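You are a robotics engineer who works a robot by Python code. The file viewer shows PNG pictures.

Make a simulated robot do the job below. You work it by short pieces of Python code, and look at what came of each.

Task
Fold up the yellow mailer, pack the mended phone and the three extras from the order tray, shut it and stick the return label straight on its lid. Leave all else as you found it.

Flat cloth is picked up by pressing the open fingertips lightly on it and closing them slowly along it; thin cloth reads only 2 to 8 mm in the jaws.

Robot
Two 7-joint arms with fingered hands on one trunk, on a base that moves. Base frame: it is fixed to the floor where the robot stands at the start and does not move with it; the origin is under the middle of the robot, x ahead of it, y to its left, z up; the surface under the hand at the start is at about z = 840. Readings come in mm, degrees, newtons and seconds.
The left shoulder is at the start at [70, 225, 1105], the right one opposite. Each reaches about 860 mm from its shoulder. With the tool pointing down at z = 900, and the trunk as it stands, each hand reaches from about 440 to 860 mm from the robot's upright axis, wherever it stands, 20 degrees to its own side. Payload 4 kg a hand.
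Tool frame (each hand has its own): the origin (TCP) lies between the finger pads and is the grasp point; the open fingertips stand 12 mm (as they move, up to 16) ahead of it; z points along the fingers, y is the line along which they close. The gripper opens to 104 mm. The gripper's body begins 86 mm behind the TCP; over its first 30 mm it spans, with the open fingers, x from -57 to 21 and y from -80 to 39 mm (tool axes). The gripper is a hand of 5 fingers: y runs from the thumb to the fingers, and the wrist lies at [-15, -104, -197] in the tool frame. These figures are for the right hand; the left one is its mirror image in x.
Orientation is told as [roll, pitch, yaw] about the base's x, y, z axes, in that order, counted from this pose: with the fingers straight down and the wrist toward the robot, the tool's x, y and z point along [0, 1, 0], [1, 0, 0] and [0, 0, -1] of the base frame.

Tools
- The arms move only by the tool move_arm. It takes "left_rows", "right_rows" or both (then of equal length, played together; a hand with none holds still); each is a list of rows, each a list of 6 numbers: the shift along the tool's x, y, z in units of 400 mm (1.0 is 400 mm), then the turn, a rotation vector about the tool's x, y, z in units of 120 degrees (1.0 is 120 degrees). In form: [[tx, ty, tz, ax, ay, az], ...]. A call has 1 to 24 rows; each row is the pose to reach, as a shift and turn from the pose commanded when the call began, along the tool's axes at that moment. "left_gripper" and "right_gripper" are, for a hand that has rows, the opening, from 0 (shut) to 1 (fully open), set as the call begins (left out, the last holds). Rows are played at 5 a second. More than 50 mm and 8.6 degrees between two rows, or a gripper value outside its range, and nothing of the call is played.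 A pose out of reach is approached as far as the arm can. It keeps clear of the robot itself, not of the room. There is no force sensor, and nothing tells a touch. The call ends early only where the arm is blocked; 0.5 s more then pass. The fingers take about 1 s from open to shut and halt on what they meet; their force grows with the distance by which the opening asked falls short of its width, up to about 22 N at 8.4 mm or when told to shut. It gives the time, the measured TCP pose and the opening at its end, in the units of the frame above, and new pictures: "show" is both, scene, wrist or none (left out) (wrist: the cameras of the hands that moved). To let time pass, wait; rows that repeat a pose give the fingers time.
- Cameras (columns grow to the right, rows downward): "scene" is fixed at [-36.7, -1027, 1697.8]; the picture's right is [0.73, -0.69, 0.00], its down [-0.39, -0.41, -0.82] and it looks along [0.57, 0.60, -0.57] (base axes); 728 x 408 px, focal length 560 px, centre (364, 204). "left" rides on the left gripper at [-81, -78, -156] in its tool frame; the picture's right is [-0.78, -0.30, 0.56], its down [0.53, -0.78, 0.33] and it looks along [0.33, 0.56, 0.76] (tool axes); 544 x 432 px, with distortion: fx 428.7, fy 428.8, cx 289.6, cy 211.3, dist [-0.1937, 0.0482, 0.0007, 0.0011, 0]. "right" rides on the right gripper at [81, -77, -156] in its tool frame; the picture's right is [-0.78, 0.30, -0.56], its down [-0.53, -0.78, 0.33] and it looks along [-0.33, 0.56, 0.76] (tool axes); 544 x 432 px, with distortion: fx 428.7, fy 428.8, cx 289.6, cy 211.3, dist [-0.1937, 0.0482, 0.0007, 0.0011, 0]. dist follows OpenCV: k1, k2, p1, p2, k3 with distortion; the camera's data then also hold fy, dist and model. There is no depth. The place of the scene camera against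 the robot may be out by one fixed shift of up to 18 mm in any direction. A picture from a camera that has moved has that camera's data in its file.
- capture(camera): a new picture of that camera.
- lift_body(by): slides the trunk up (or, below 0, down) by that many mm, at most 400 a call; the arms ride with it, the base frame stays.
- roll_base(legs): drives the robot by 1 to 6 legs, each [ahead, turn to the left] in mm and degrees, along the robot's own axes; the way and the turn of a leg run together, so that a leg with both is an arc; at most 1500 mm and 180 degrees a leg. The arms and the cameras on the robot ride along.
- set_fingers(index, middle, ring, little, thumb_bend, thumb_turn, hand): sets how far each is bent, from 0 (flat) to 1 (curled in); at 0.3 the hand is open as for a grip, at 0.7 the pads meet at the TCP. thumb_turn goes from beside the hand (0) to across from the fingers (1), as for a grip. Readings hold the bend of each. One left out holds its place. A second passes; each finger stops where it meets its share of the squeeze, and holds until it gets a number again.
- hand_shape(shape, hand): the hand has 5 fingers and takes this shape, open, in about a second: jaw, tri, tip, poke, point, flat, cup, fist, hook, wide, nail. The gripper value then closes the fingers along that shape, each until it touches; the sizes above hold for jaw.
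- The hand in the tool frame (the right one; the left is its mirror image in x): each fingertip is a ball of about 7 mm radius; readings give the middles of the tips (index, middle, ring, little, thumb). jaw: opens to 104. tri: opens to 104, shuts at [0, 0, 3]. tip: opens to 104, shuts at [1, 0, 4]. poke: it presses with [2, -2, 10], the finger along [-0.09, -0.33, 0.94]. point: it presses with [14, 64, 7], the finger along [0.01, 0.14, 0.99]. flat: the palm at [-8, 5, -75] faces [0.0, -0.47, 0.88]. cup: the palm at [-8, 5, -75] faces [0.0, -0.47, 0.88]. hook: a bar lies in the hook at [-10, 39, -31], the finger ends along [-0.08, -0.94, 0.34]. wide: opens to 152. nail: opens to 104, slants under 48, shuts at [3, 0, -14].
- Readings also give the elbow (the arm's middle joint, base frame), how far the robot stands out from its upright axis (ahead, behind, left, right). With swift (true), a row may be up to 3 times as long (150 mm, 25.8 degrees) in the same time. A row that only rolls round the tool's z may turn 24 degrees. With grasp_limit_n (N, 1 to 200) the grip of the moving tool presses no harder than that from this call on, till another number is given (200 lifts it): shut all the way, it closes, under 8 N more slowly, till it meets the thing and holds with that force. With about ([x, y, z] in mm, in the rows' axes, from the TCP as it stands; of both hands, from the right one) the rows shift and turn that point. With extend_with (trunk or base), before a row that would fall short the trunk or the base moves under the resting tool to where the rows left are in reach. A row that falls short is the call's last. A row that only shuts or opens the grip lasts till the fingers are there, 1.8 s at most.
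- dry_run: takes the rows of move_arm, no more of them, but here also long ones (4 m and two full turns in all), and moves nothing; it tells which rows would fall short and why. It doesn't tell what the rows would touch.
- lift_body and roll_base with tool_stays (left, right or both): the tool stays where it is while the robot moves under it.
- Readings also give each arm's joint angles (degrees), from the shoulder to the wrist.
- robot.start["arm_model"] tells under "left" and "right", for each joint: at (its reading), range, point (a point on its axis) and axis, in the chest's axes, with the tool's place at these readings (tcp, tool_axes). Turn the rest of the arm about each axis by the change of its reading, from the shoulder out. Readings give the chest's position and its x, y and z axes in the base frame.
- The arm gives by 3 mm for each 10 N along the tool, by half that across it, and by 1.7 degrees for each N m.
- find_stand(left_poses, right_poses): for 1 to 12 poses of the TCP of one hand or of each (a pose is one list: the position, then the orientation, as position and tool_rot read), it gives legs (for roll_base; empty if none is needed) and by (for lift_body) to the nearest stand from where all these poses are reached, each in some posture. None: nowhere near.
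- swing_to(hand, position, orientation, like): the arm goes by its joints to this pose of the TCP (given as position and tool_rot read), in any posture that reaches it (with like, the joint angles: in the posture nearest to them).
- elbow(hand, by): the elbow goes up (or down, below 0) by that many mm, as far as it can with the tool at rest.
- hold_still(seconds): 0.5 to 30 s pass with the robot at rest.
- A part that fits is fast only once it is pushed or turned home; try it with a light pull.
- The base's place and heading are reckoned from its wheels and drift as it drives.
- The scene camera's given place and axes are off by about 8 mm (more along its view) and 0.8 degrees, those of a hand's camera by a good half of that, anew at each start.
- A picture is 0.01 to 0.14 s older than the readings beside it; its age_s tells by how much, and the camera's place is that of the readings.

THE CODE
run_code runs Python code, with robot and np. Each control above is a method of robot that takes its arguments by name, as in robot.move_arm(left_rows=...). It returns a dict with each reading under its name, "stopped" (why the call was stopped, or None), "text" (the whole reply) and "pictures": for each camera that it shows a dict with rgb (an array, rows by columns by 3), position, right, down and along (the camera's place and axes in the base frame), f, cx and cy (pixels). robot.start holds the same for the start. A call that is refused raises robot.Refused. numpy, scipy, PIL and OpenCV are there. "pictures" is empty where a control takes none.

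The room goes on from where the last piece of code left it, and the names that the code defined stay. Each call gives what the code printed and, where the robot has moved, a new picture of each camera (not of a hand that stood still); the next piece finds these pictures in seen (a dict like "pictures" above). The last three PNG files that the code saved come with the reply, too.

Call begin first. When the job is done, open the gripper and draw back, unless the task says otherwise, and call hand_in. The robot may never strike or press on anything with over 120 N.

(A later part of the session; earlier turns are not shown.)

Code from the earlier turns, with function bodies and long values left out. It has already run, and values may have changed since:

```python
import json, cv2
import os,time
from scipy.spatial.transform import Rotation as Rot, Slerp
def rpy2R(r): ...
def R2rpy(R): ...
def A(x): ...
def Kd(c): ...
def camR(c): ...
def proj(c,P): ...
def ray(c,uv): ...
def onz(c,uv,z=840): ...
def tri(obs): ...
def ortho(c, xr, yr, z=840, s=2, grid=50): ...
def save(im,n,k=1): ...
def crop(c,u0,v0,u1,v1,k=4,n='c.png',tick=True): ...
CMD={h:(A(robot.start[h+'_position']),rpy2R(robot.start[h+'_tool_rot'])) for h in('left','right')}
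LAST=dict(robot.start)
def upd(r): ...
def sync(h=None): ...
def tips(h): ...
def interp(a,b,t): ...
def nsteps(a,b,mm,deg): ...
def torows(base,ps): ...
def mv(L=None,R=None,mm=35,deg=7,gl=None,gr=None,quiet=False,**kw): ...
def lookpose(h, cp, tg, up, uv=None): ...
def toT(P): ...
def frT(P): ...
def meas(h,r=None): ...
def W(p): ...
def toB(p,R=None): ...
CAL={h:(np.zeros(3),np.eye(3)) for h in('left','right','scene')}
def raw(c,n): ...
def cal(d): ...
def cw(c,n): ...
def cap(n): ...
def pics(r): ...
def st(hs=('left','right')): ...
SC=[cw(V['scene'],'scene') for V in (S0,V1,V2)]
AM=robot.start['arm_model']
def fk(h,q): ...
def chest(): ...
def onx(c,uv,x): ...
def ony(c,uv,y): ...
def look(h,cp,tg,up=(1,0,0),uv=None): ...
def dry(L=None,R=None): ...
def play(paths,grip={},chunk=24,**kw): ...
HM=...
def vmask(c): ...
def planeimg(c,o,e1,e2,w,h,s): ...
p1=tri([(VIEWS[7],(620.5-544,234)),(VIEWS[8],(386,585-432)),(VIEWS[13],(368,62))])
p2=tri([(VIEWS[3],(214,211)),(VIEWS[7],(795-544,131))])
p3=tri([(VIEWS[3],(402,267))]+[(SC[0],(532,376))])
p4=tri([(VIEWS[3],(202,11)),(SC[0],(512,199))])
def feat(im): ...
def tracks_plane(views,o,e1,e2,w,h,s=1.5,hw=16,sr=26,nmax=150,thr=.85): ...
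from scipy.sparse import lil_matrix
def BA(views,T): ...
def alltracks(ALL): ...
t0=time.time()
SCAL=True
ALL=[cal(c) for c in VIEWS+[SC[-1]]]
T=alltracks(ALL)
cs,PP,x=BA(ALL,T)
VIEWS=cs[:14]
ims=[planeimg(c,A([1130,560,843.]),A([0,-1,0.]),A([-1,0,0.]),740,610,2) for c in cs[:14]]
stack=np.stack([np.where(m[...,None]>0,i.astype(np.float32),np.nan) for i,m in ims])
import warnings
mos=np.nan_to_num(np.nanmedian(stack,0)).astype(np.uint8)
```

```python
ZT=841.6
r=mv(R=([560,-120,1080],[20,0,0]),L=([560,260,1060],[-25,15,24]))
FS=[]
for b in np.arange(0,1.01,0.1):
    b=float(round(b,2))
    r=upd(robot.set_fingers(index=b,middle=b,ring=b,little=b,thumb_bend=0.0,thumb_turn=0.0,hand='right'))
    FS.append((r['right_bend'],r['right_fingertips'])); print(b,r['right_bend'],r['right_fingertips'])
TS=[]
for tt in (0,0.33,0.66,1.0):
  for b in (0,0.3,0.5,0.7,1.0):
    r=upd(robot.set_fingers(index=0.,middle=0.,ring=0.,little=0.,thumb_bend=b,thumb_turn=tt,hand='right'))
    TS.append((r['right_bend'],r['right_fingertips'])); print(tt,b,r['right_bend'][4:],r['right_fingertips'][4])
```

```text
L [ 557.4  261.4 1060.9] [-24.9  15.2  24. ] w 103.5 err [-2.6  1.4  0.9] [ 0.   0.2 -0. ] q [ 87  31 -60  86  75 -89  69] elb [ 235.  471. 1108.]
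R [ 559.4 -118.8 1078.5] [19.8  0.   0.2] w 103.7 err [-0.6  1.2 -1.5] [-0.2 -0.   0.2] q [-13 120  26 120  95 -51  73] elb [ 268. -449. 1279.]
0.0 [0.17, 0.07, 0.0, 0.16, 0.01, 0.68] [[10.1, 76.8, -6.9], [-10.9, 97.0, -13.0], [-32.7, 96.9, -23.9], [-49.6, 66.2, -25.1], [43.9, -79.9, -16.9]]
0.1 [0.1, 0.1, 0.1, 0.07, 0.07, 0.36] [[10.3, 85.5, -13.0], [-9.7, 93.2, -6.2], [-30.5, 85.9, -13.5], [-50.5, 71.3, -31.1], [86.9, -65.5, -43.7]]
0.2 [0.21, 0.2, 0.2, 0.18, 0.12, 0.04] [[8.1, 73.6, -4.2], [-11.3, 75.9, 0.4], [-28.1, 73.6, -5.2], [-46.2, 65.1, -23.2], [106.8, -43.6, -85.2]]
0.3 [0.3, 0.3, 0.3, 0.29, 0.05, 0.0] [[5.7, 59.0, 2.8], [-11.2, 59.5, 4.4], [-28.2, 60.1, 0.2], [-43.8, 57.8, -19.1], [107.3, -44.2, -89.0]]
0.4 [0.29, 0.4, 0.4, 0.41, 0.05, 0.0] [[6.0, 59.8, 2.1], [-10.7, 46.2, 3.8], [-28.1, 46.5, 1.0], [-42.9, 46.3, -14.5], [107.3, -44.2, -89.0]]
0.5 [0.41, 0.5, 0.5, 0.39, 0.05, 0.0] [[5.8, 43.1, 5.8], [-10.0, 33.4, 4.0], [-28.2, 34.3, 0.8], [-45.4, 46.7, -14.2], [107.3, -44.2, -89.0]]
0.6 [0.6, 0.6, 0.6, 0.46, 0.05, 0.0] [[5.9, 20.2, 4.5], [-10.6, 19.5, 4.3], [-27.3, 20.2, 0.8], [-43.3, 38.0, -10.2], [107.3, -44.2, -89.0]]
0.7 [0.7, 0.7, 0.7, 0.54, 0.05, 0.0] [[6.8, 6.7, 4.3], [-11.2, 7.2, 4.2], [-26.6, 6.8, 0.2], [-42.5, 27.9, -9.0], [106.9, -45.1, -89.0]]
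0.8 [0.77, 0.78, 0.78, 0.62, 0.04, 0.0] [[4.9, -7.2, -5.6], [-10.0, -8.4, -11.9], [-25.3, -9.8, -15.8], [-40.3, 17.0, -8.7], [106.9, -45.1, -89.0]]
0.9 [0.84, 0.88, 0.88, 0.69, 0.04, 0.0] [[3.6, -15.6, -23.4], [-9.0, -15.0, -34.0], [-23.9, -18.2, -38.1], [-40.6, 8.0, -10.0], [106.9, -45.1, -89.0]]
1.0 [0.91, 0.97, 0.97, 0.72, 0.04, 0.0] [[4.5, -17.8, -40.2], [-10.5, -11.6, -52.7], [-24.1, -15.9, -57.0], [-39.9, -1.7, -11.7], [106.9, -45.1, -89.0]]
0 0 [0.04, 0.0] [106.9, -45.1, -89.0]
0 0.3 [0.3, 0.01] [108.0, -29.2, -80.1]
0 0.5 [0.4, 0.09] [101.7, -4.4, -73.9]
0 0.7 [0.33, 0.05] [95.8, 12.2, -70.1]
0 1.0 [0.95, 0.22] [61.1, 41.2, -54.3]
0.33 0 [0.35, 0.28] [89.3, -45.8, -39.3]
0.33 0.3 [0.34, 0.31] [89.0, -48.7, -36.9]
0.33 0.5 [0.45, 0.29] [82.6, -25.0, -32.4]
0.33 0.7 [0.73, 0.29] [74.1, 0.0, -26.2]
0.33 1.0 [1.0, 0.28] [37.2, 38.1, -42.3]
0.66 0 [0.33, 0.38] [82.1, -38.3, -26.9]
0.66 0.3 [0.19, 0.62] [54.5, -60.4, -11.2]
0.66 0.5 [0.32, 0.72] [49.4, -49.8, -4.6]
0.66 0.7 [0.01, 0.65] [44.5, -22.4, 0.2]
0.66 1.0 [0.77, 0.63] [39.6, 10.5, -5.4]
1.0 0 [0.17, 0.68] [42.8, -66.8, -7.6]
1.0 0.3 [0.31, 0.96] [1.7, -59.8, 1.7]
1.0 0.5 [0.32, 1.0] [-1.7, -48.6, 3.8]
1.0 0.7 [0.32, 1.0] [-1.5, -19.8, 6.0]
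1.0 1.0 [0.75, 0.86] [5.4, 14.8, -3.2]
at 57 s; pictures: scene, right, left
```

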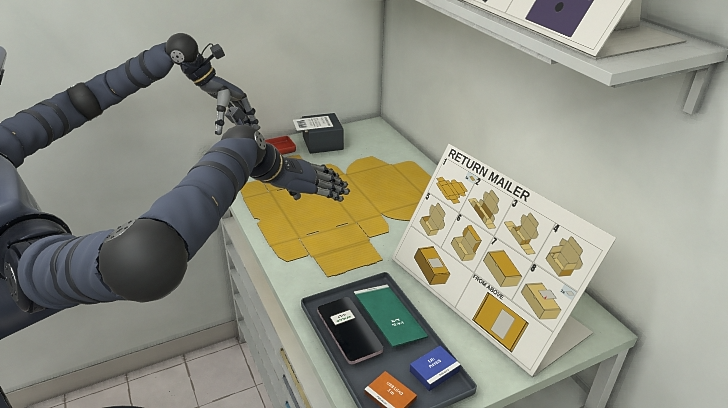

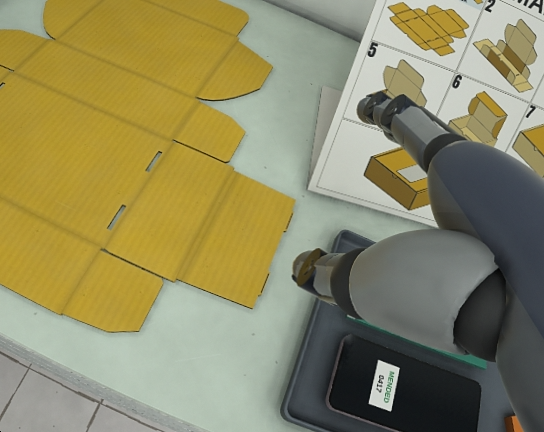

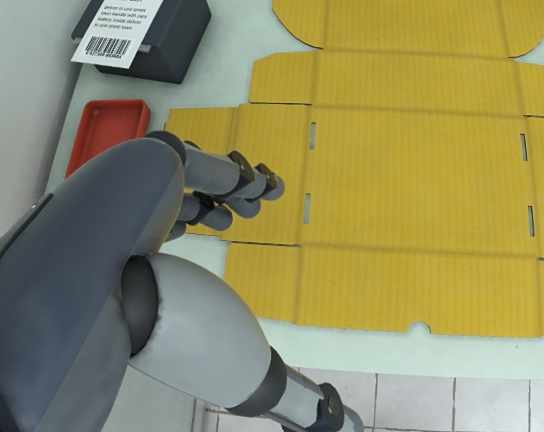

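```python
upd(robot.hand_shape(shape='jaw',hand='right'))
for up in ([0,0,1],[0.5,0,1],[1,0,1],[-.5,0,1]):
    P=lookpose('left',[540,270,1160],[590,-50,1050],up,(400,150)); print(P[0],R2rpy(P[1]))
P=lookpose('left',[540,270,1160],[590,-50,1050],[0,0,1],(400,150))
r=dry(L=P,R=([620,-60,1000],[0,0,0]))
```

```text
[ 607.6  130.3 1045.5] [-38.8 -28.6 -51.3]
[ 574.9  129.7 1032.3] [-60.2 -12.7 -34.8]
[ 551.7  126.2 1032. ] [-71.1   0.2 -27.8]
[ 632.   124.9 1072.5] [ -8.4 -36.6 -77.2]
every row is in reach
at 58 s; pictures: scene, right
```

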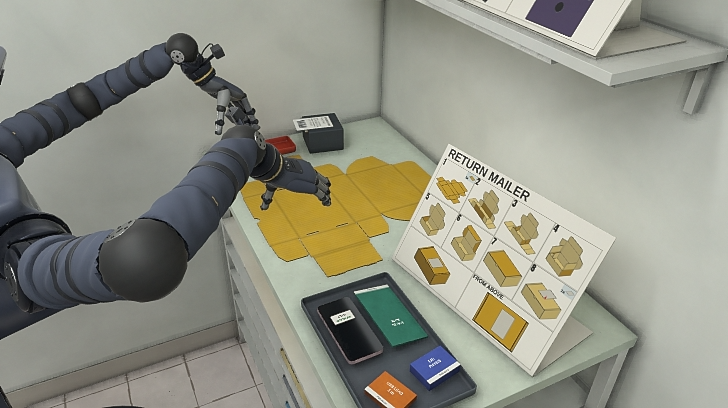

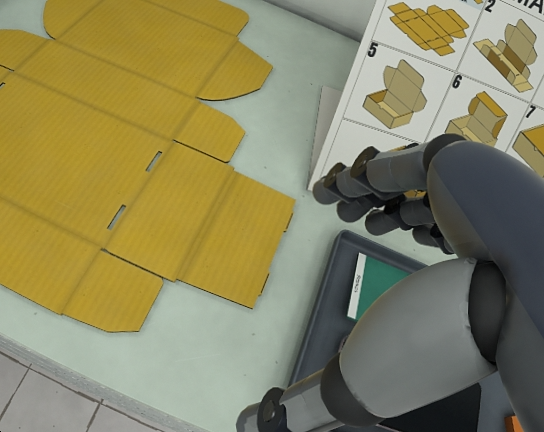

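```python
P=lookpose('left',[540,270,1160],[590,-50,1040],[0.4,0,1],(400,150))
mv(R=([620,-60,1000],[0,0,0]),L=P)
def grip(h,g,n=1,**kw):
    r=upd(robot.move_arm(**{h+'_rows':[[0]*6]*n,h+'_gripper':float(g)},**kw)); return r
def shape(h,s): return upd(robot.hand_shape(shape=s,hand=h))
def side(c,h,s=2.5):
    p,R=meas(h); im,_=planeimg(dict(c,name='x'),p+R@A([0,130,-150.]),-R[:,1],R[:,2],240,180,s)
    for y in range(-100,131,20): cv2.line(im,(int((130-y)*s),0),(int((130-y)*s),8),(255,0,0),1); cv2.putText(im,str(y),(int((130-y)*s)-10,20),0,.35,(255,0,0))
    for z in range(-140,30,20): cv2.line(im,(0,int((z+150)*s)),(8,int((z+150)*s)),(255,0,0),1); cv2.putText(im,str(z),(10,int((z+150)*s)+4),0,.35,(255,0,0))
    for t in LAST[h+'_fingertips']: cv2.circle(im,(int((130-t[1])*s),int((t[2]+150)*s)),2,(0,255,0),-1)
    return im
ims=[];SH={}
for s,g in [('jaw',1),('jaw',0),('nail',1),('nail',.4),('nail',.2),('nail',0),('poke',None),('point',None),('flat',None),('hook',None),('wide',None),('tip',0)]:
    if LAST['right_shape']!=s: shape('right',s)
    if g is not None: grip('right',g)
    upd(robot.hold_still(seconds=1.5))
    c=cap('left'); im=side(c,'right'); cv2.putText(im,f'{s} {g}',(250,440),0,.8,(255,0,0),2); ims.append(im)
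    SH[(s,g)]=(c,meas('right'),LAST['right_fingertips']); print(s,g,LAST['right_gripper_width'],LAST['right_fingertips'])
save(np.vstack([np.hstack(ims[i:i+3]) for i in (0,3)]),'a.png');save(np.vstack([np.hstack(ims[i:i+3]) for i in (6,9)]),'b.png')
```

```text
L [ 580.6  134.1 1027.6] [-56.2 -15.  -37.5] w 103.5 err [ 0.4  0.4 -2. ] [-0.4 -0.1 -0.3] q [ 70  10 -40  51 113 -80 -11] elb [ 285.  372. 1012.]
R [620.  -60.1 999.2] [-0.1  0.   0. ] w 95.4 err [-0.  -0.1 -0.8] [-0.1 -0.  -0. ] q [-42 141  41 108  82 -57  82] elb [ 369. -329. 1300.]
jaw 1 95.4 [[6.2, 58.2, 3.4], [-11.2, 59.2, 3.8], [-27.4, 60.2, 0.4], [-42.7, 57.2, -19.1], [0.6, -59.1, 1.9]]
jaw 0 0.0 [[7.7, 3.4, 4.6], [-11.7, 1.3, 2.9], [-26.9, 4.2, -0.5], [-43.1, 6.1, -12.2], [-1.5, -0.7, 0.7]]
nail 1 102.0 [[1.0, 57.0, 3.6], [-8.8, -2.7, -47.2], [-24.6, -7.3, -55.6], [-35.5, -8.8, -62.3], [0.5, -59.8, 2.0]]
nail 0.4 41.7 [[1.3, 27.1, -13.6], [-8.8, -2.7, -47.2], [-24.1, -7.0, -54.5], [-35.5, -8.8, -62.3], [1.1, -28.6, -14.5]]
nail 0.2 20.6 [[1.4, 18.0, -14.2], [-9.0, -4.4, -47.5], [-25.4, -7.2, -54.3], [-35.5, -8.8, -62.3], [2.6, -17.5, -14.3]]
nail 0 0.0 [[4.8, 3.2, -14.1], [-9.1, -1.6, -59.1], [-25.0, -4.9, -64.6], [-37.5, -5.0, -70.1], [2.5, -6.5, -15.8]]
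poke None 0.0 [[1.5, 1.1, 3.0], [-8.8, -3.9, -47.1], [-25.3, -6.9, -54.9], [-37.0, -7.9, -62.0], [7.0, -3.1, -40.7]]
point None 0.0 [[13.0, 59.3, 1.7], [-9.6, -7.2, -58.2], [-24.9, -10.0, -62.8], [-37.5, -8.7, -67.7], [17.7, 30.9, -27.2]]
flat None 0.0 [[11.0, 92.7, -20.4], [-9.6, 105.4, -18.8], [-33.2, 98.3, -23.7], [-54.9, 75.4, -36.2], [40.8, 55.8, -46.9]]
hook None 40.1 [[7.6, 33.2, -17.3], [-9.9, 37.6, -10.5], [-27.9, 31.5, -15.1], [-46.5, 22.0, -30.3], [49.6, 49.6, -41.1]]
wide None 151.8 [[5.2, 82.3, -15.2], [-10.9, 82.9, -12.9], [-28.7, 83.1, -16.7], [-45.8, 77.7, -38.0], [0.1, -83.1, -15.6]]
tip 0 0.1 [[2.4, 2.5, 3.7], [-9.9, -4.7, -46.7], [-24.4, -6.9, -55.6], [-36.4, -8.9, -61.6], [-0.7, -11.8, 2.3]]
at 106 s; pictures: scene, right, left, a.png, b.png
```

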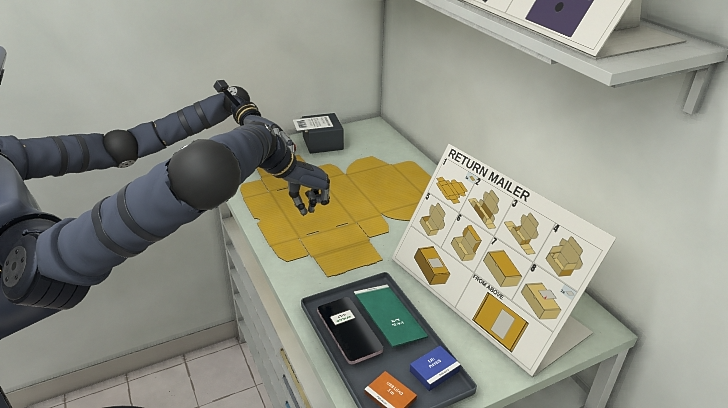

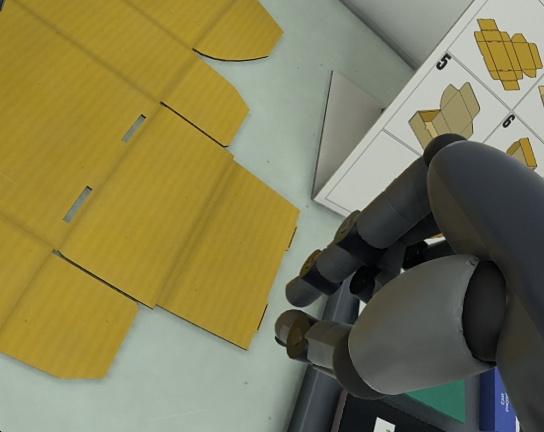

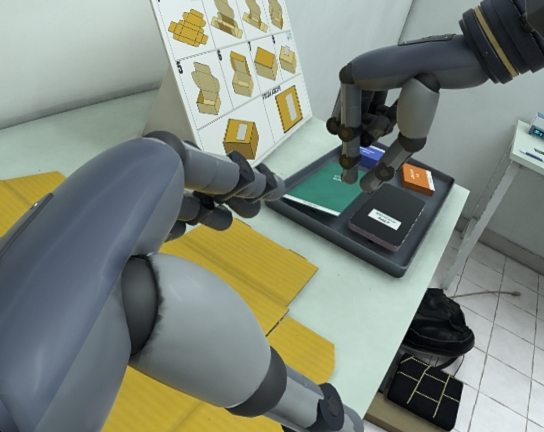

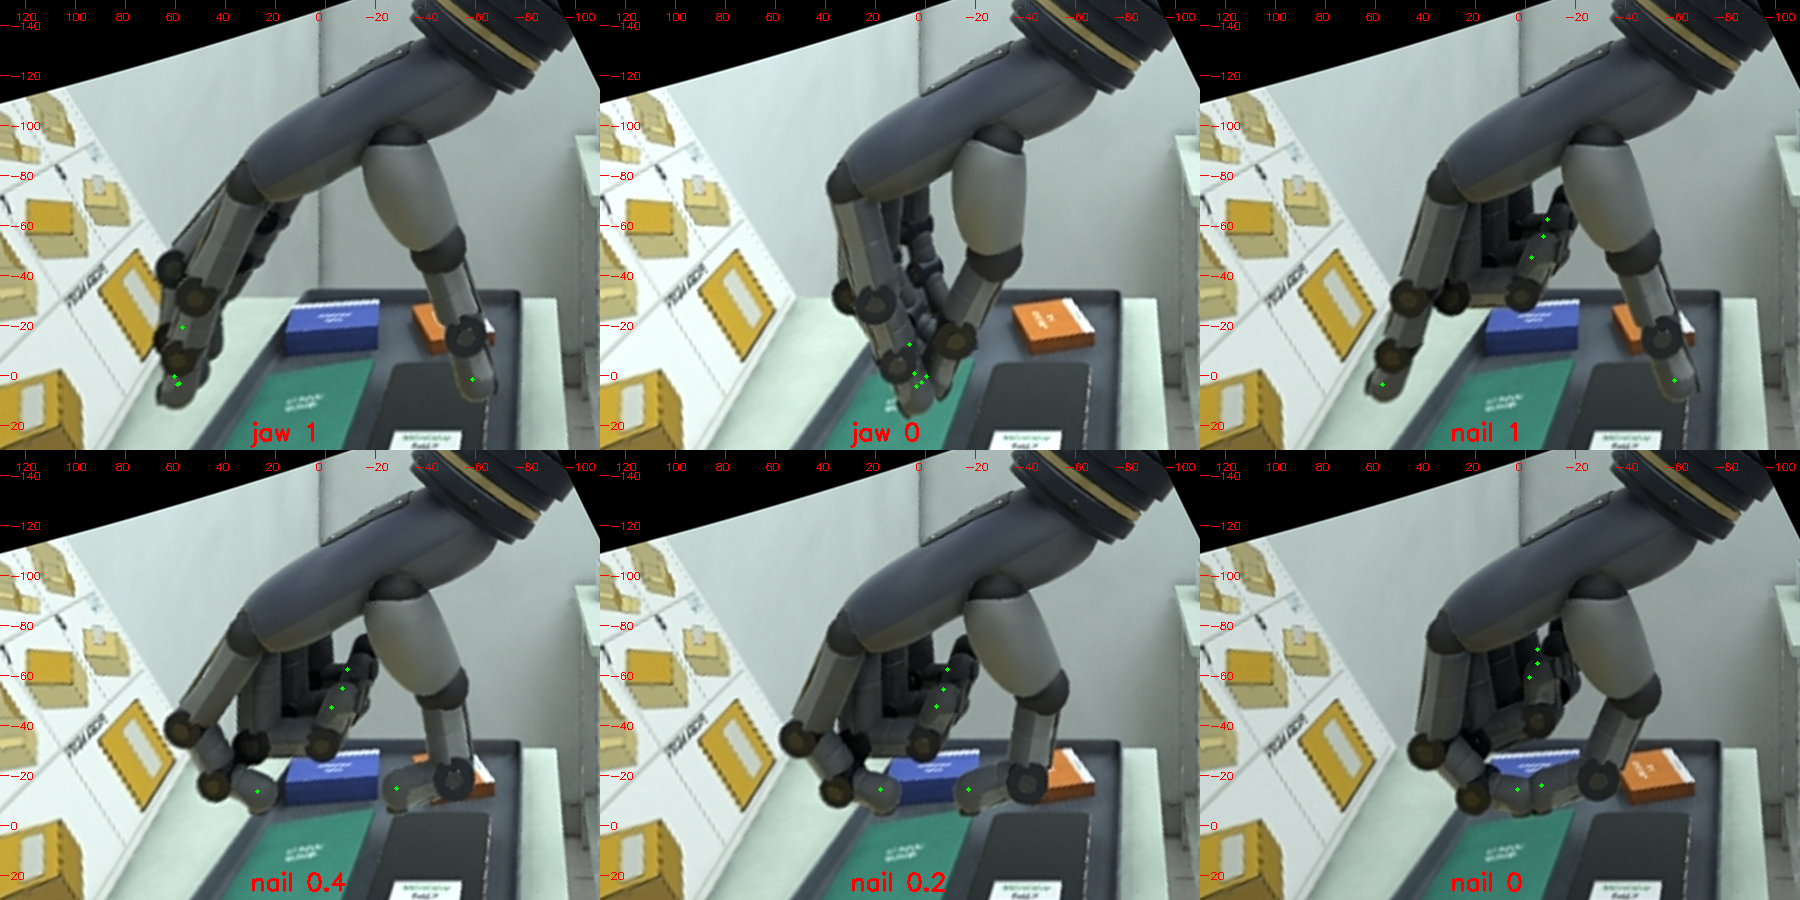

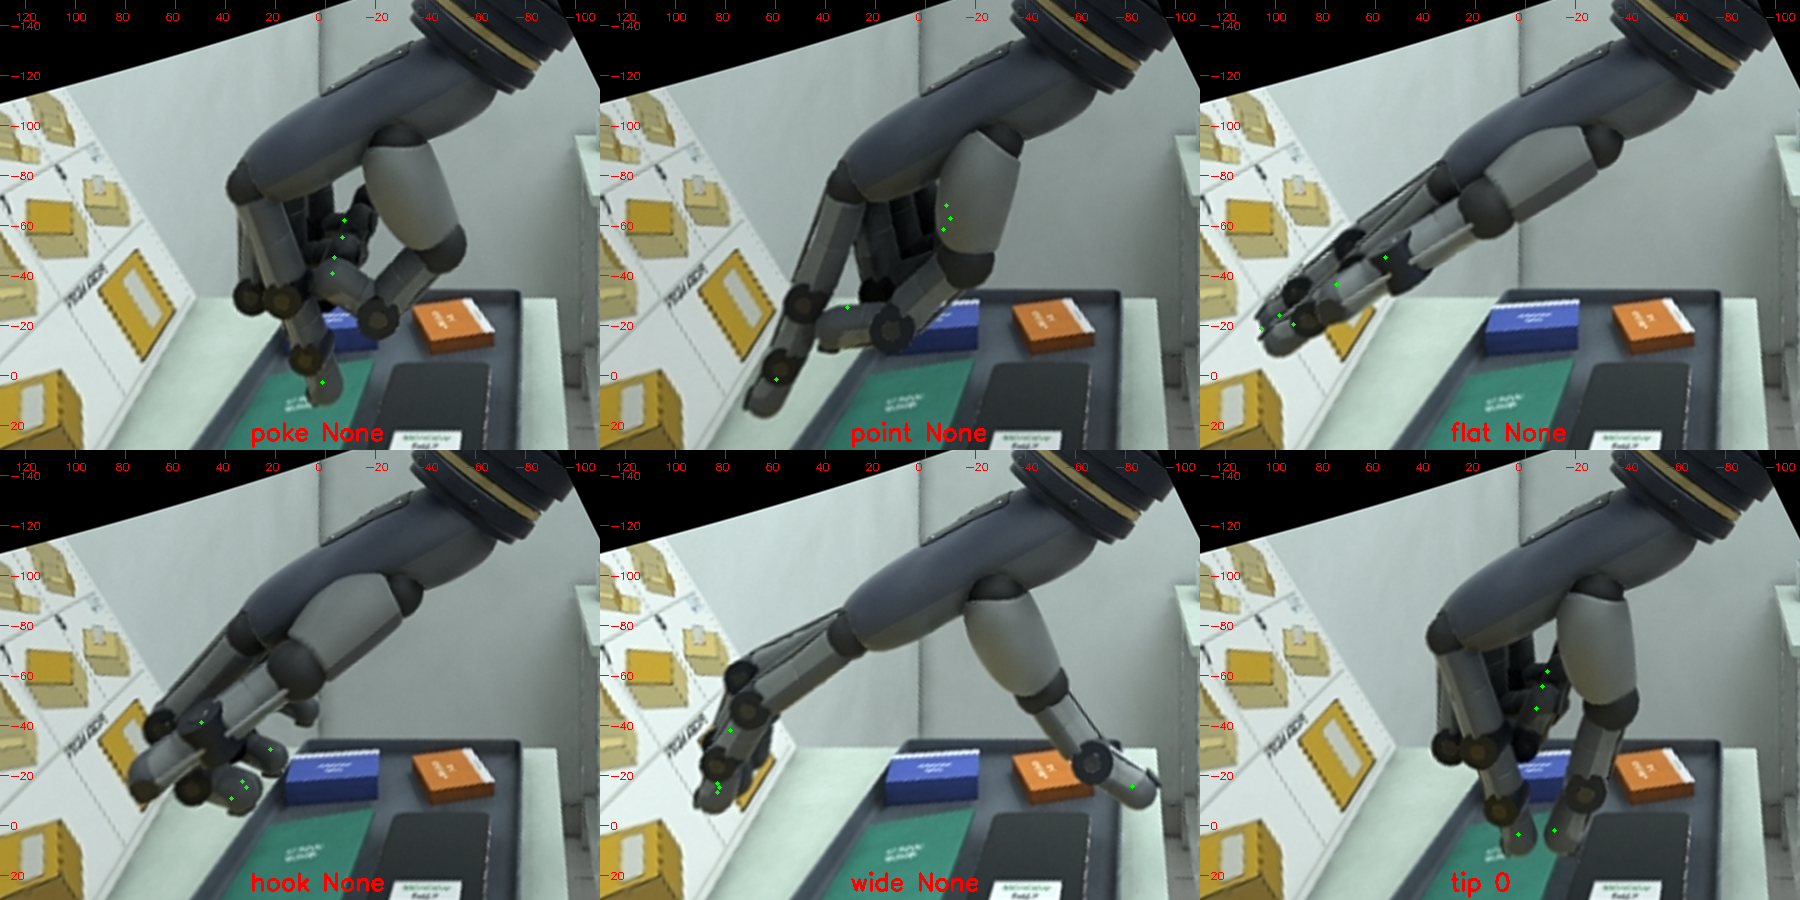

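```python
def mir(P): return [(x,-y) for x,y in P]
earF=[(-79,115.5),(-79,183),(-82,187),(-135,187),(-148,162),(-151.5,115.5)]
earB=[(79,115.5),(79,183),(82,187),(135,187),(148,162),(151.5,115.5)]
wing=[(155,108),(158,124),(170,141),(190,158),(219,175),(273,175),(295,108)]
tuck=[(303,102.5),(353,102.5),(364,99.5),(371.5,92),(374.5,81),(374.5,-81),(371.5,-92),(364,-99.5),(353,-102.5),(303,-102.5)]
rect=lambda x0,x1,y0,y1:[(x0,y0),(x1,y0),(x1,y1),(x0,y1)]
# name: parent, hinge point, outward direction, polygon
PAN={'floor':(None,None,None,rect(-77,77,-116,116)),
 'F':('floor',(-77,0),(-1,0),[(-77,-115.5),(-77,115.5),(-154.5,115.5),(-154.5,11),(-147,8),(-144,0),(-147,-8),(-154.5,-11),(-154.5,-115.5)]),
 'B':('floor',(77,0),(1,0),rect(77,153.5,-115.5,115.5)),
 'lid':('B',(153.5,0),(1,0),rect(153.5,303,-108,108)),
 'tuck':('lid',(303,0),(1,0),tuck)}
for s,n,f in((1,'L',lambda P:P),(-1,'R',mir)):
    PAN['eF'+n]=('F',(0,115.5*s),(0,s),f(earF)); PAN['eB'+n]=('B',(0,115.5*s),(0,s),f(earB)); PAN['w'+n]=('lid',(0,108*s),(0,s),f(wing))
    PAN['o'+n]=('floor',(0,116*s),(0,s),f(rect(-77,77,116,195))); PAN['s'+n]=('o'+n,(0,195*s),(0,s),f(rect(-74,74,195,201)))
    PAN['i'+n]=('s'+n,(0,201*s),(0,s),f([(-74,201),(74,201),(71,276.7),(-71,276.7)]))
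BX={k:0. for k in PAN if k!='floor'}; BX.update(x=707.,y=160.3,yaw=-0.4,z=ZT+1.6,roll=0.,pitch=0.)
def frames(b):
    F={'floor':(Rot.from_euler('xyz',[b['roll'],b['pitch'],b['yaw']],degrees=True).as_matrix(),A([b['x'],b['y'],b['z']]))}
    for k,(par,hp,d,_) in PAN.items():
        if par is None: continue
        ax=np.cross([d[0],d[1],0],[0,0,1]); Ri=Rot.from_rotvec(ax*np.radians(b[k])).as_matrix(); p=A([*hp,0]); Rp,tp=F[par]
        F[k]=(Rp@Ri,tp+Rp@(p-Ri@p))
    return F
def bpt(k,X,Y,Z=0,b=None,**ov):
    b=dict(b or BX,**ov); R,t=frames(b)[k]; return t+R@A([X,Y,Z])
def polys(b):
    F=frames(b); return {k:F[k][1]+np.c_[A(v[3]),np.zeros(len(v[3]))]@F[k][0].T for k,v in PAN.items()}
def overlay(c,b=None,k=2,col=(255,0,0),pts=None):
    im=cv2.resize(c['rgb'],None,fx=k,fy=k,interpolation=cv2.INTER_CUBIC)
    for n,P in polys(b or BX).items():
        for i in range(len(P)):
            Q=P[i]+(P[(i+1)%len(P)]-P[i])*np.linspace(0,1,10)[:,None]; q=(Q-c['position'])@camR(c)
            ok=(q[:,2]>20)&(np.hypot(q[:,0],q[:,1])<1.1*q[:,2])
            if ok.sum()>1: cv2.polylines(im,[np.int32(((proj(c,Q[ok])+.5)*k-.5)*8)],False,col,1,cv2.LINE_AA,3)
    if pts is not None:
        for u in proj(c,pts): cv2.circle(im,tuple(np.int32((u+.5)*k)),3,(0,255,0),-1)
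    return im
save(np.hstack([overlay(VIEWS[2]),overlay(VIEWS[13])]),'a.png')
def ik(h,p,R,q0,cz=None,base=None,it=60,qref=None):
    cp,cR=chest() if base is None else base
    if cz is not None: cp=A([cp[0],cp[1],cz])
    pt=cR.T@(A(p)-cp); Rt=cR.T@(A(R) if np.ndim(R)==2 else rpy2R(R)); q=A(q0); rg=A(AM[h]['range'])
    for _ in range(it):
        x,Rm,pts,ax=fk(h,q); e=np.r_[(pt-x)/300,Rot.from_matrix(Rt@Rm.T).as_rotvec()]
        if np.abs(e).max()<1e-3: break
        J=np.r_[np.cross(ax,x-pts).T/300,ax.T]
        for _2 in range(3):
            dq=np.degrees(J.T@np.linalg.solve(J@J.T+2e-3*np.eye(6),e)); bad=((q<=rg[:,0])&(dq<0))|((q>=rg[:,1])&(dq>0))
            if not bad.any(): break
            J[:,bad]=0
        q=np.clip(q+dq*min(1,20/(np.abs(dq).max()+1e-9)),rg[:,0],rg[:,1])
    x,Rm,pts,ax=fk(h,q)
    return q,np.linalg.norm(pt-x)+3*np.degrees(Rot.from_matrix(Rt@Rm.T).magnitude()),cp+cR@pts[3]
QN=A([50,25,-20,90,60,-90,45])
for cz in (1105,1205,1305):
  print(cz)
  for h,p,r in [('left',[600,200,850],[0,0,0]),('left',[600,200,850],[0,0,-45]),('left',[600,290,880],[0,0,-90]),('right',[600,40,880],[0,0,90]),('right',[520,130,880],[0,0,20]),('right',[520,130,880],[0,-50,20]),('right',[900,130,850],[0,0,10]),('left',[780,490,925],[0,-70,10])]:
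    q,e,el=ik(h,p,r,QN,cz); print('  ',h,p,r,q.round(),round(e),el.round())
```

```text
1105
   left [600, 200, 850] [0, 0, 0] [ 56.  12. -50.  85.  30. -82.  32.] 0 [251. 370. 935.]
   left [600, 200, 850] [0, 0, -45] [ 58.  12. -43.  72.  60. -77. -23.] 0 [257. 373. 947.]
   left [600, 290, 880] [0, 0, -90] [  79.    5.  -39.   24.   77. -100.  -91.] 0 [ 309.  345. 1055.]
   right [600, 40, 880] [0, 0, 90] [ 53.  27. -33.  85.  73. -90. -37.] 0 [ 413. -257.  941.]
   right [520, 130, 880] [0, 0, 20] [  54.   16.  -53.  109.   25. -104.   56.] 0 [ 411. -191.  926.]
   right [520, 130, 880] [0, -50, 20] [ 21.  19. -55. 121. -45. -68.  62.] 0 [ 278. -244.  812.]
   right [900, 130, 850] [0, 0, 10] [ 78.   2. -63.  22.  39. -54.  31.] 104 [ 442.  -93. 1045.]
   left [780, 490, 925] [0, -70, 10] [ 64.   8. -27.  15.  12.  31.  17.] 0 [280. 361. 979.]
1205
   left [600, 200, 850] [0, 0, 0] [ 47.  11. -50.  79.  23. -71.  30.] 0 [223. 354. 991.]
   left [600, 200, 850] [0, 0, -45] [ 51.  11. -44.  65.  58. -67. -31.] 0 [ 238.  360. 1010.]
   left [600, 290, 880] [0, 0, -90] [  75.    1.  -40.    9.   75.  -90. -104.] 5 [ 313.  320. 1135.]
   right [600, 40, 880] [0, 0, 90] [ 45.  27. -35.  80.  70. -80. -45.] 0 [ 387. -262. 1003.]
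   right [520, 130, 880] [0, 0, 20] [ 42.  17. -55. 105.  14. -92.  54.] 0 [ 368. -206.  972.]
   right [520, 130, 880] [0, -50, 20] [  5.  12. -46. 108. -62. -48.  71.] 0 [ 190. -237.  882.]
   right [900, 130, 850] [0, 0, 10] [ 71.   3. -76.  22.  44. -44.  39.] 125 [ 433. -101. 1102.]
   left [780, 490, 925] [0, -70, 10] [ 64.   7. -51.   2.  34.  44.  16.] 50 [ 282.  344. 1070.]
1305
   left [600, 200, 850] [0, 0, 0] [ 40.   7. -50.  66.  17. -57.  28.] 0 [ 206.  326. 1061.]
   left [600, 200, 850] [0, 0, -45] [ 47.   7. -45.  50.  59. -56. -43.] 0 [ 232.  331. 1089.]
   left [600, 290, 880] [0, 0, -90] [  69.   -2.  -41.    2.   75.  -82. -112.] 35 [ 308.  303. 1203.]
   right [600, 40, 880] [0, 0, 90] [ 39.  23. -37.  69.  69. -70. -56.] 0 [ 366. -250. 1077.]
   right [520, 130, 880] [0, 0, 20] [ 31.  15. -54.  95.   5. -78.  52.] 0 [ 322. -209. 1034.]
   right [520, 130, 880] [0, -50, 20] [ -6.  -0. -31.  89. -97. -28.  96.] 0 [ 115. -187.  975.]
   right [900, 130, 850] [0, 0, 10] [  66.    5. -102.   22.   58.  -33.   53.] 167 [ 422. -116. 1165.]
   left [780, 490, 925] [0, -70, 10] [ 52.  14. -49.  22.  38.  40.   6.] 113 [ 232.  374. 1114.]
at 106 s; pictures: none, as the robot has not moved
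```

View /workdir/runs/start0/a.png

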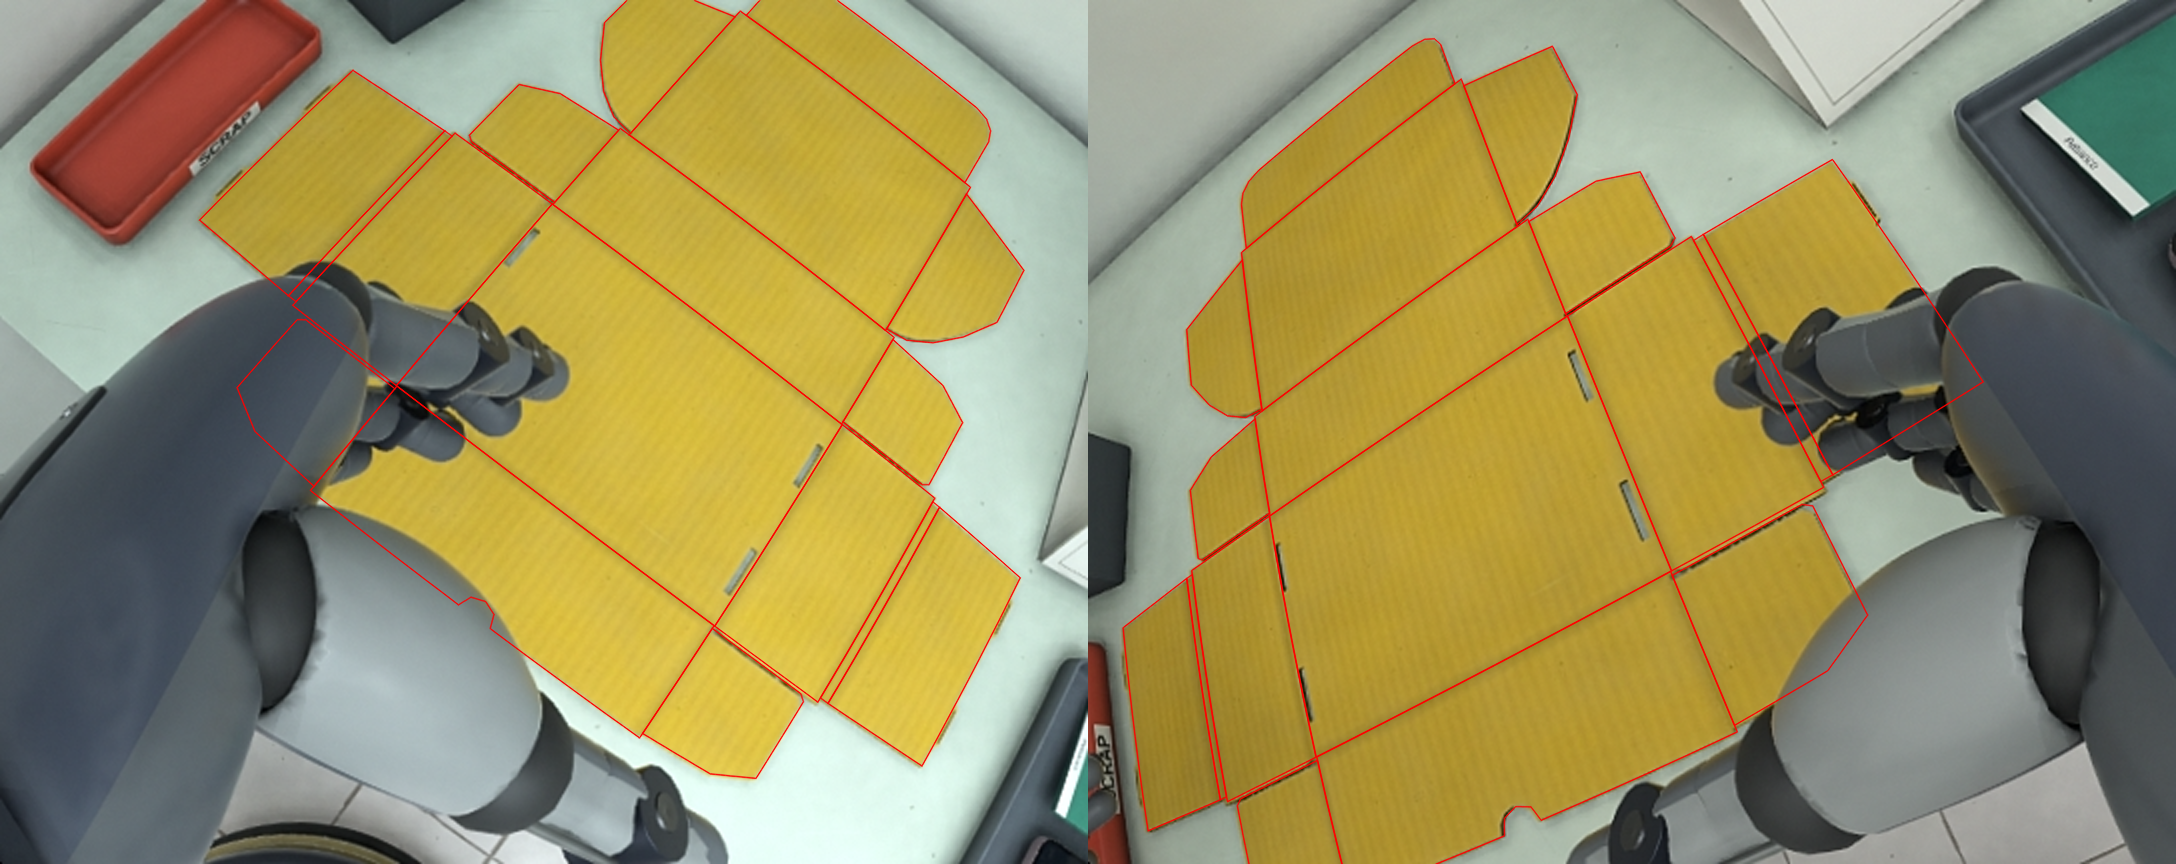

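```python
MCP=A([[10,33,-78],[-10,35,-78],[-30,31,-82],[-48,23,-86.]]); FL=[(50,26,12),(47,29,15),(45,27,15),(38,22,13)]
def chain(b,t,Ls,ratio,sgn):
    d=t-b; D=np.hypot(d[1],d[2]); best=None
    for a in np.radians(np.arange(0,125,2.)):
        an=np.cumsum([0,a,min(a*ratio,1.9)])*sgn; pts=np.cumsum(np.c_[np.cos(an),np.sin(an)]*A(Ls)[:,None],0); e=abs(np.hypot(*pts[-1])-D)
        if best is None or e<best[0]: best=(e,pts)
    pts=best[1]; z=(pts[:,0]+1j*pts[:,1]); z=z*(d[1]+1j*d[2])/z[-1]; fr=np.cumsum(Ls)/sum(Ls)
    return [b]+[b+A([d[0]*f,w.real,w.imag]) for f,w in zip(fr,z)]
def handpts(h,ft=None):
    ft=A(LAST[h+'_fingertips'] if ft is None else ft).copy()
    if h=='left': ft[:,0]*=-1
    out=[]
    def seg(a,b,r,n):
        a,b=A(a),A(b)
        for t in np.linspace(0,1,max(2,int(np.linalg.norm(b-a)/6)+1)): out.append((a+(b-a)*t,r,n))
    for i,n in enumerate(['index','middle','ring','little']):
        c=chain(MCP[i],ft[i],FL[i],1.0,1)
        for j in range(3): seg(c[j],c[j+1],[9,8,7][j],n+str(j))
    tb=A([10,-27,-93.])
    if ft[4][0]<30: c=chain(tb,ft[4],(50,34,20),1.3,-1)
    else: c=[tb+(ft[4]-tb)*t for t in(0,.48,.8,1)]
    for j in range(3): seg(c[j],c[j+1],[14,9,7.5][j],'thumb'+str(j))
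    for x in(8,-10,-28,-43): seg([x,20,-86],[x,-55,-120],14,'palm')
    seg([-15,-62,-140],[-15,-80,-165],36,'wrist'); out.append((A([-15,-104,-197.]),52,'ball'))
    seg([85,-84,-168],[88,-90,-178],22,'cam'); seg([15,-75,-160],[85,-88,-175],9,'stalk')
    P=A([o[0] for o in out]); 
    if h=='left': P[:,0]*=-1
    return P,A([o[1] for o in out]),[o[2] for o in out]
from matplotlib.path import Path
def pdist(Q,poly):
    poly=A(poly); ins=Path(poly).contains_points(Q[:,:2]); a=poly;b=np.roll(poly,-1,0); d=b-a
    t=np.clip(((Q[:,None,:2]-a)*d).sum(2)/(d*d).sum(1),0,1); e=np.linalg.norm(Q[:,None,:2]-(a+t[...,None]*d),axis=2).min(1); e[ins]=0
    return np.hypot(e,Q[:,2])
OBS={'scrap':([595,460,840],[797,555,862]),'disp':([800,425,840],[940,560,928]),'tray':([540,-545,840],[765,-172,868]),'wallL':([-500,585,0],[1200,700,2000]),'wallB':([1135,-900,0],[1300,700,2000]),'table':([508,-557,800],[1140,577,ZT]),'shelf':([865,-500,1380],[1140,600,1420]),'card':([790,-540,840],[1000,-110,1100])}
def world(h,p,R,ft=None):
    P,r,n=handpts(h,ft); R=A(R) if np.ndim(R)==2 else rpy2R(R); return A(p)+P@R.T,r,n
def clear(h,p,R,b=None,ft=None,lim=12,other=None,pr=True):
    Q,r,n=world(h,p,R,ft); res=[]
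    for k,(Rk,t) in frames(b or BX).items():
        d=pdist((Q-t)@Rk,PAN[k][3])-r-1.3; i=d.argmin(); res.append((d[i],k,n[i]))
    for k,(lo,hi) in OBS.items():
        d=np.linalg.norm(Q-np.clip(Q,lo,hi),axis=1)-r; i=d.argmin(); res.append((d[i],k,n[i]))
    if other is not None:
        o='left' if h=='right' else 'right'; Q2,r2,n2=world(o,*other)
        d=np.linalg.norm(Q[:,None]-Q2[None],axis=2)-r[:,None]-r2[None]; i,j=np.unravel_index(d.argmin(),d.shape); res.append((d[i,j]-20,'OTHER(-20)'+n2[j],n[i]))
    res=sorted(x for x in res if x[0]<lim)
    if pr: print('  ',h[0],A(p),' '.join(f'{k}/{m}:{d:.0f}' for d,k,m in res))
    return res
mv(L=([560,260,1040],[-10,0,0]),R=([580,-120,1000],[0,0,10]))
shape('right','jaw')
r=upd(robot.elbow(hand='right',by=-300));print(r['stopped']); st()
```

```text
Traceback (most recent call last):
  File "code19", line 30, in <module>
    from matplotlib.path import Path
ModuleNotFoundError: No module named 'matplotlib'
at 106 s; pictures: none, as the robot has not moved
```

```python
def pdist(Q,poly):
    poly=A(poly); a=poly;b=np.roll(poly,-1,0); d=b-a
    x,y=Q[:,0:1],Q[:,1:2]
    cr=((a[:,1]>y)!=(b[:,1]>y))&(x<a[:,0]+(y-a[:,1])*d[:,0]/(d[:,1]+1e-12)); ins=cr.sum(1)%2==1
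    t=np.clip(((Q[:,None,:2]-a)*d).sum(2)/(d*d).sum(1),0,1); e=np.linalg.norm(Q[:,None,:2]-(a+t[...,None]*d),axis=2).min(1); e[ins]=0
    return np.hypot(e,Q[:,2])
OBS={'scrap':([595,460,840],[797,555,862]),'disp':([800,425,840],[940,560,928]),'tray':([540,-545,840],[765,-172,868]),'wallL':([-500,585,0],[1200,700,2000]),'wallB':([1135,-900,0],[1300,700,2000]),'table':([508,-557,780],[1140,577,ZT]),'shelf':([865,-500,1380],[1140,600,1420]),'card':([790,-540,840],[1000,-110,1100])}
def RR(R): return A(R) if np.ndim(R)==2 else rpy2R(R)
def world(h,p,R,ft=None):
    P,r,n=handpts(h,ft); return A(p)+P@RR(R).T,r,n
def clear(h,p,R,b=None,ft=None,lim=12,other=None,pr=True):
    Q,r,n=world(h,p,R,ft); res=[]
    for k,(Rk,t) in frames(b or BX).items():
        d=pdist((Q-t)@Rk,PAN[k][3])-r-1.3; i=d.argmin(); res.append((d[i],k,n[i]))
    for k,(lo,hi) in OBS.items():
        d=np.linalg.norm(Q-np.clip(Q,lo,hi),axis=1)-r; i=d.argmin(); res.append((d[i],k,n[i]))
    if other is not None:
        o='left' if h=='right' else 'right'; Q2,r2,n2=world(o,*other)
        d=np.linalg.norm(Q[:,None]-Q2[None],axis=2)-r[:,None]-r2[None]; i,j=np.unravel_index(d.argmin(),d.shape); res.append((d[i,j]-20,'OTHER(-20)'+n2[j],n[i]))
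    res=sorted(x for x in res if x[0]<lim)
    if pr: print('  ',h[0],A(p),' '.join(f'{k}/{m}:{d:.0f}' for d,k,m in res))
    return res
mv(L=([560,260,1040],[-10,0,0]),R=([580,-120,1000],[0,0,10]))
shape('right','jaw')
r=upd(robot.elbow(hand='right',by=-300));print(r['stopped']); st()
```

```text
L [ 558.1  259.4 1039. ] [-9.9 -0.3 -0.1] w 103.5 err [-1.9 -0.6 -1. ] [ 0.1 -0.3 -0.1] q [ 84  32 -61  92  69 -82  41] elb [ 229.  475. 1094.]
R [ 581.  -117.   998.8] [ 0.  -0.3  9.8] w 0.1 err [ 1.   3.  -1.2] [ 0.1 -0.3 -0.2] q [-36 123  40 119  77 -58  69] elb [ 332. -415. 1260.]
None
L [ 559.1  259.4 1040.4] [-10.   -0.3  -0.2] w 103.5 err [-0.9 -0.6  0.4] [-0.  -0.3 -0.2] q [ 85  32 -60  92  69 -82  41] elb [ 229.  476. 1092.]
R [ 581.4 -117.4  998.8] [-0.  -0.2  9.7] w 99.1 err [ 1.4  2.6 -1.2] [ 0.  -0.2 -0.3] q [-63 114  75 119  71 -75  64] elb [ 353. -435. 1176.]
at 111 s; pictures: scene, right, left
```

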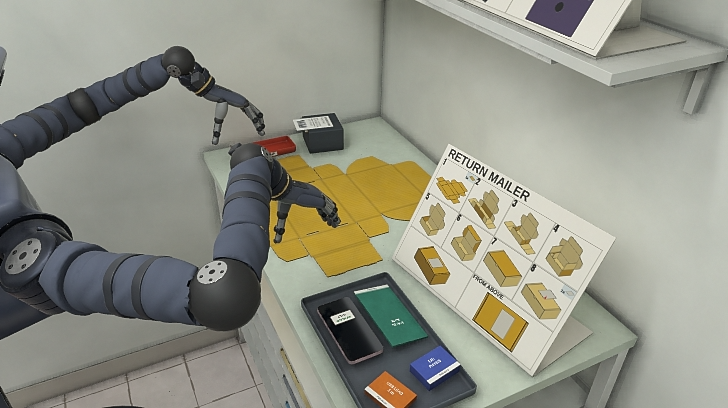

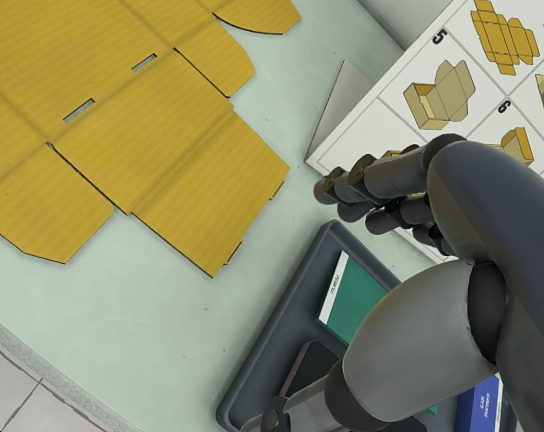

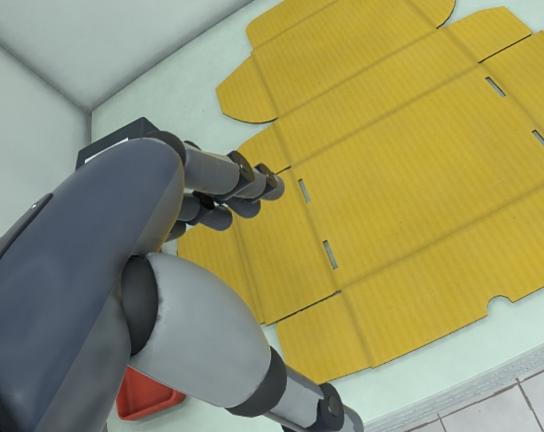

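```python
def swing(h,p,R,like=None):
    pb,rb=toB(p,R); kw={} if like is None else dict(like=[float(x) for x in like])
    r=upd(robot.swing_to(hand=h,position=pb,orientation=rb,**kw)); CMD[h]=(A(p),RR(R))
    if r['stopped']: print('STOPPED',r['stopped']); sync(h)
    st([h]); return r
def swingpath(h,q1):
    cp,cR=chest(); q0=A(LAST[h+'_joint angles'])
    for t in np.linspace(0,1,6):
        x,Rm,pts,_=fk(h,q0+(q1-q0)*t); print((cp+cR@x).round(),R2rpy(cR@Rm).round(),(cp+cR@pts[3]).round())
mv(R=([540,-150,1060],[0,0,10]))
q,e,el=ik('right',[540,-120,1030],[0,-5,15],[65,40,-40,120,60,-105,50]);print(q,e,el); swingpath('right',q)
```

```text
R [ 539.1 -147.8 1059. ] [ 0.1 -0.4  9.7] w 99.1 err [-0.9  2.2 -1. ] [ 0.2 -0.4 -0.3] q [-46 109  69 124  81 -80  60] elb [ 316. -461. 1199.]
[  58.9   59.1  -30.   128.9   59.7 -101.7   50.1] 0.007521502422918584 [ 368.4 -412.7 1037.9]
[ 539. -147. 1060.] [ 0. -0. 10.] [ 313. -459. 1196.]
[ 543. -231. 1060.] [-1. -2. -1.] [ 266. -492. 1170.]
[ 537. -269. 1039.] [ 2. -1. -6.] [ 246. -505. 1118.]
[ 536. -253. 1015.] [ 5. -0. -4.] [ 262. -494. 1064.]
[ 541. -195. 1010.] [ 5. -1.  4.] [ 308. -461. 1031.]
[ 540. -120. 1030.] [-0. -5. 15.] [ 368. -413. 1038.]
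at 112 s; pictures: scene, right
```

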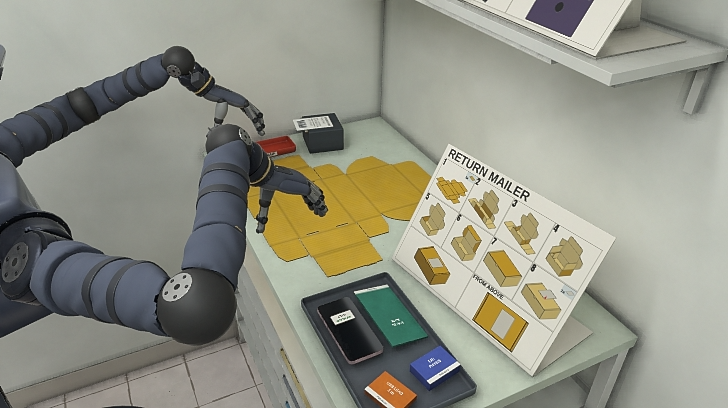

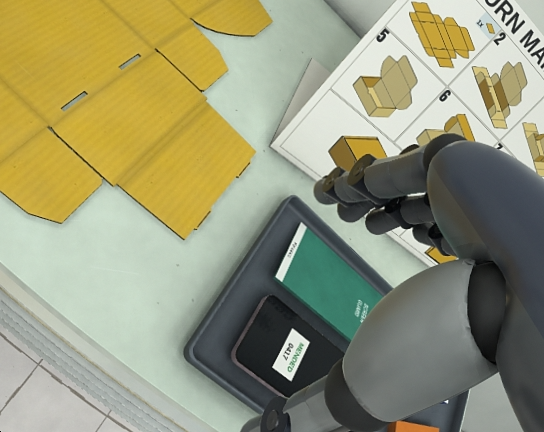

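```python
swing('right',[540,-120,1030],[0,-5,15],q)
mv(L=([700,160,900],[0,0,0]))
for z in (862,859,857,855,853,851):
    mv(L=([700,160,z],None),quiet=True); upd(robot.hold_still(seconds=0.5)); st(['left']); print('   tips z',tips('left')[:,2],LAST['left_bend'])
```

```text
R [ 539.  -121.4 1028.8] [ 0.1 -5.1 14.8] w 99.1 err [-1.  -1.4 -1.2] [ 0.1 -0.1 -0.2] q [  62   61  -34  129   61 -100   52] elb [ 367. -421. 1048.]
L [699.4 160.6 895.7] [ 0.1  0.3 -0.3] w 103.5 err [-0.6  0.6 -4.3] [ 0.1  0.3 -0.3] q [ 81   0 -73  49  53 -65  33] elb [ 322.  312. 1068.]
L [700.3 158.4 860.2] [ 0.1  0.3 -0.3] w 103.5 err [ 0.3 -1.6 -1.8] [ 0.1  0.3 -0.3] q [ 78  -1 -74  48  50 -62  33] elb [ 316.  307. 1048.]
   tips z [858.  855.9 860.  878.8 858.4] [0.3, 0.3, 0.3, 0.3, 0.3, 0.97]
L [700.9 158.  856.8] [ 0.1  0.3 -0.3] w 103.5 err [ 0.9 -2.  -2.2] [ 0.1  0.3 -0.3] q [ 77  -1 -74  48  50 -61  33] elb [ 319.  306. 1046.]
   tips z [854.6 852.5 856.6 875.4 855. ] [0.3, 0.3, 0.3, 0.3, 0.3, 0.97]
L [699.6 158.5 857. ] [ 0.1  0.3 -0.3] w 103.5 err [-0.4 -1.5  0. ] [ 0.1  0.3 -0.3] q [ 77  -1 -74  48  50 -61  33] elb [ 314.  307. 1042.]
   tips z [854.8 852.7 856.8 875.6 855.2] [0.3, 0.3, 0.3, 0.3, 0.3, 0.97]
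L [699.3 159.  854. ] [ 0.1  0.2 -0.3] w 103.6 err [-0.7 -1.  -1. ] [ 0.1  0.2 -0.3] q [ 77   0 -74  48  50 -61  34] elb [ 316.  309. 1043.]
   tips z [851.9 849.8 853.9 872.7 852.1] [0.3, 0.3, 0.3, 0.3, 0.3, 0.97]
L [700.  158.8 854. ] [ 0.1 -0.3 -0.2] w 103.5 err [-0.  -1.2  1. ] [ 0.1 -0.3 -0.2] q [ 77   0 -74  48  50 -61  34] elb [ 313.  311. 1044.]
   tips z [852.4 850.3 854.5 873.2 851.6] [0.3, 0.3, 0.3, 0.3, 0.3, 0.97]
L [700.9 159.1 854.7] [ 0.1 -0.5 -0.2] w 103.9 err [ 0.9 -0.9  3.7] [ 0.1 -0.5 -0.2] q [ 78   0 -76  48  52 -60  35] elb [ 313.  313. 1044.]
   tips z [853.3 851.2 855.4 874.1 852.1] [0.3, 0.3, 0.3, 0.3, 0.3, 0.97]
at 126 s; pictures: scene, right, left
```

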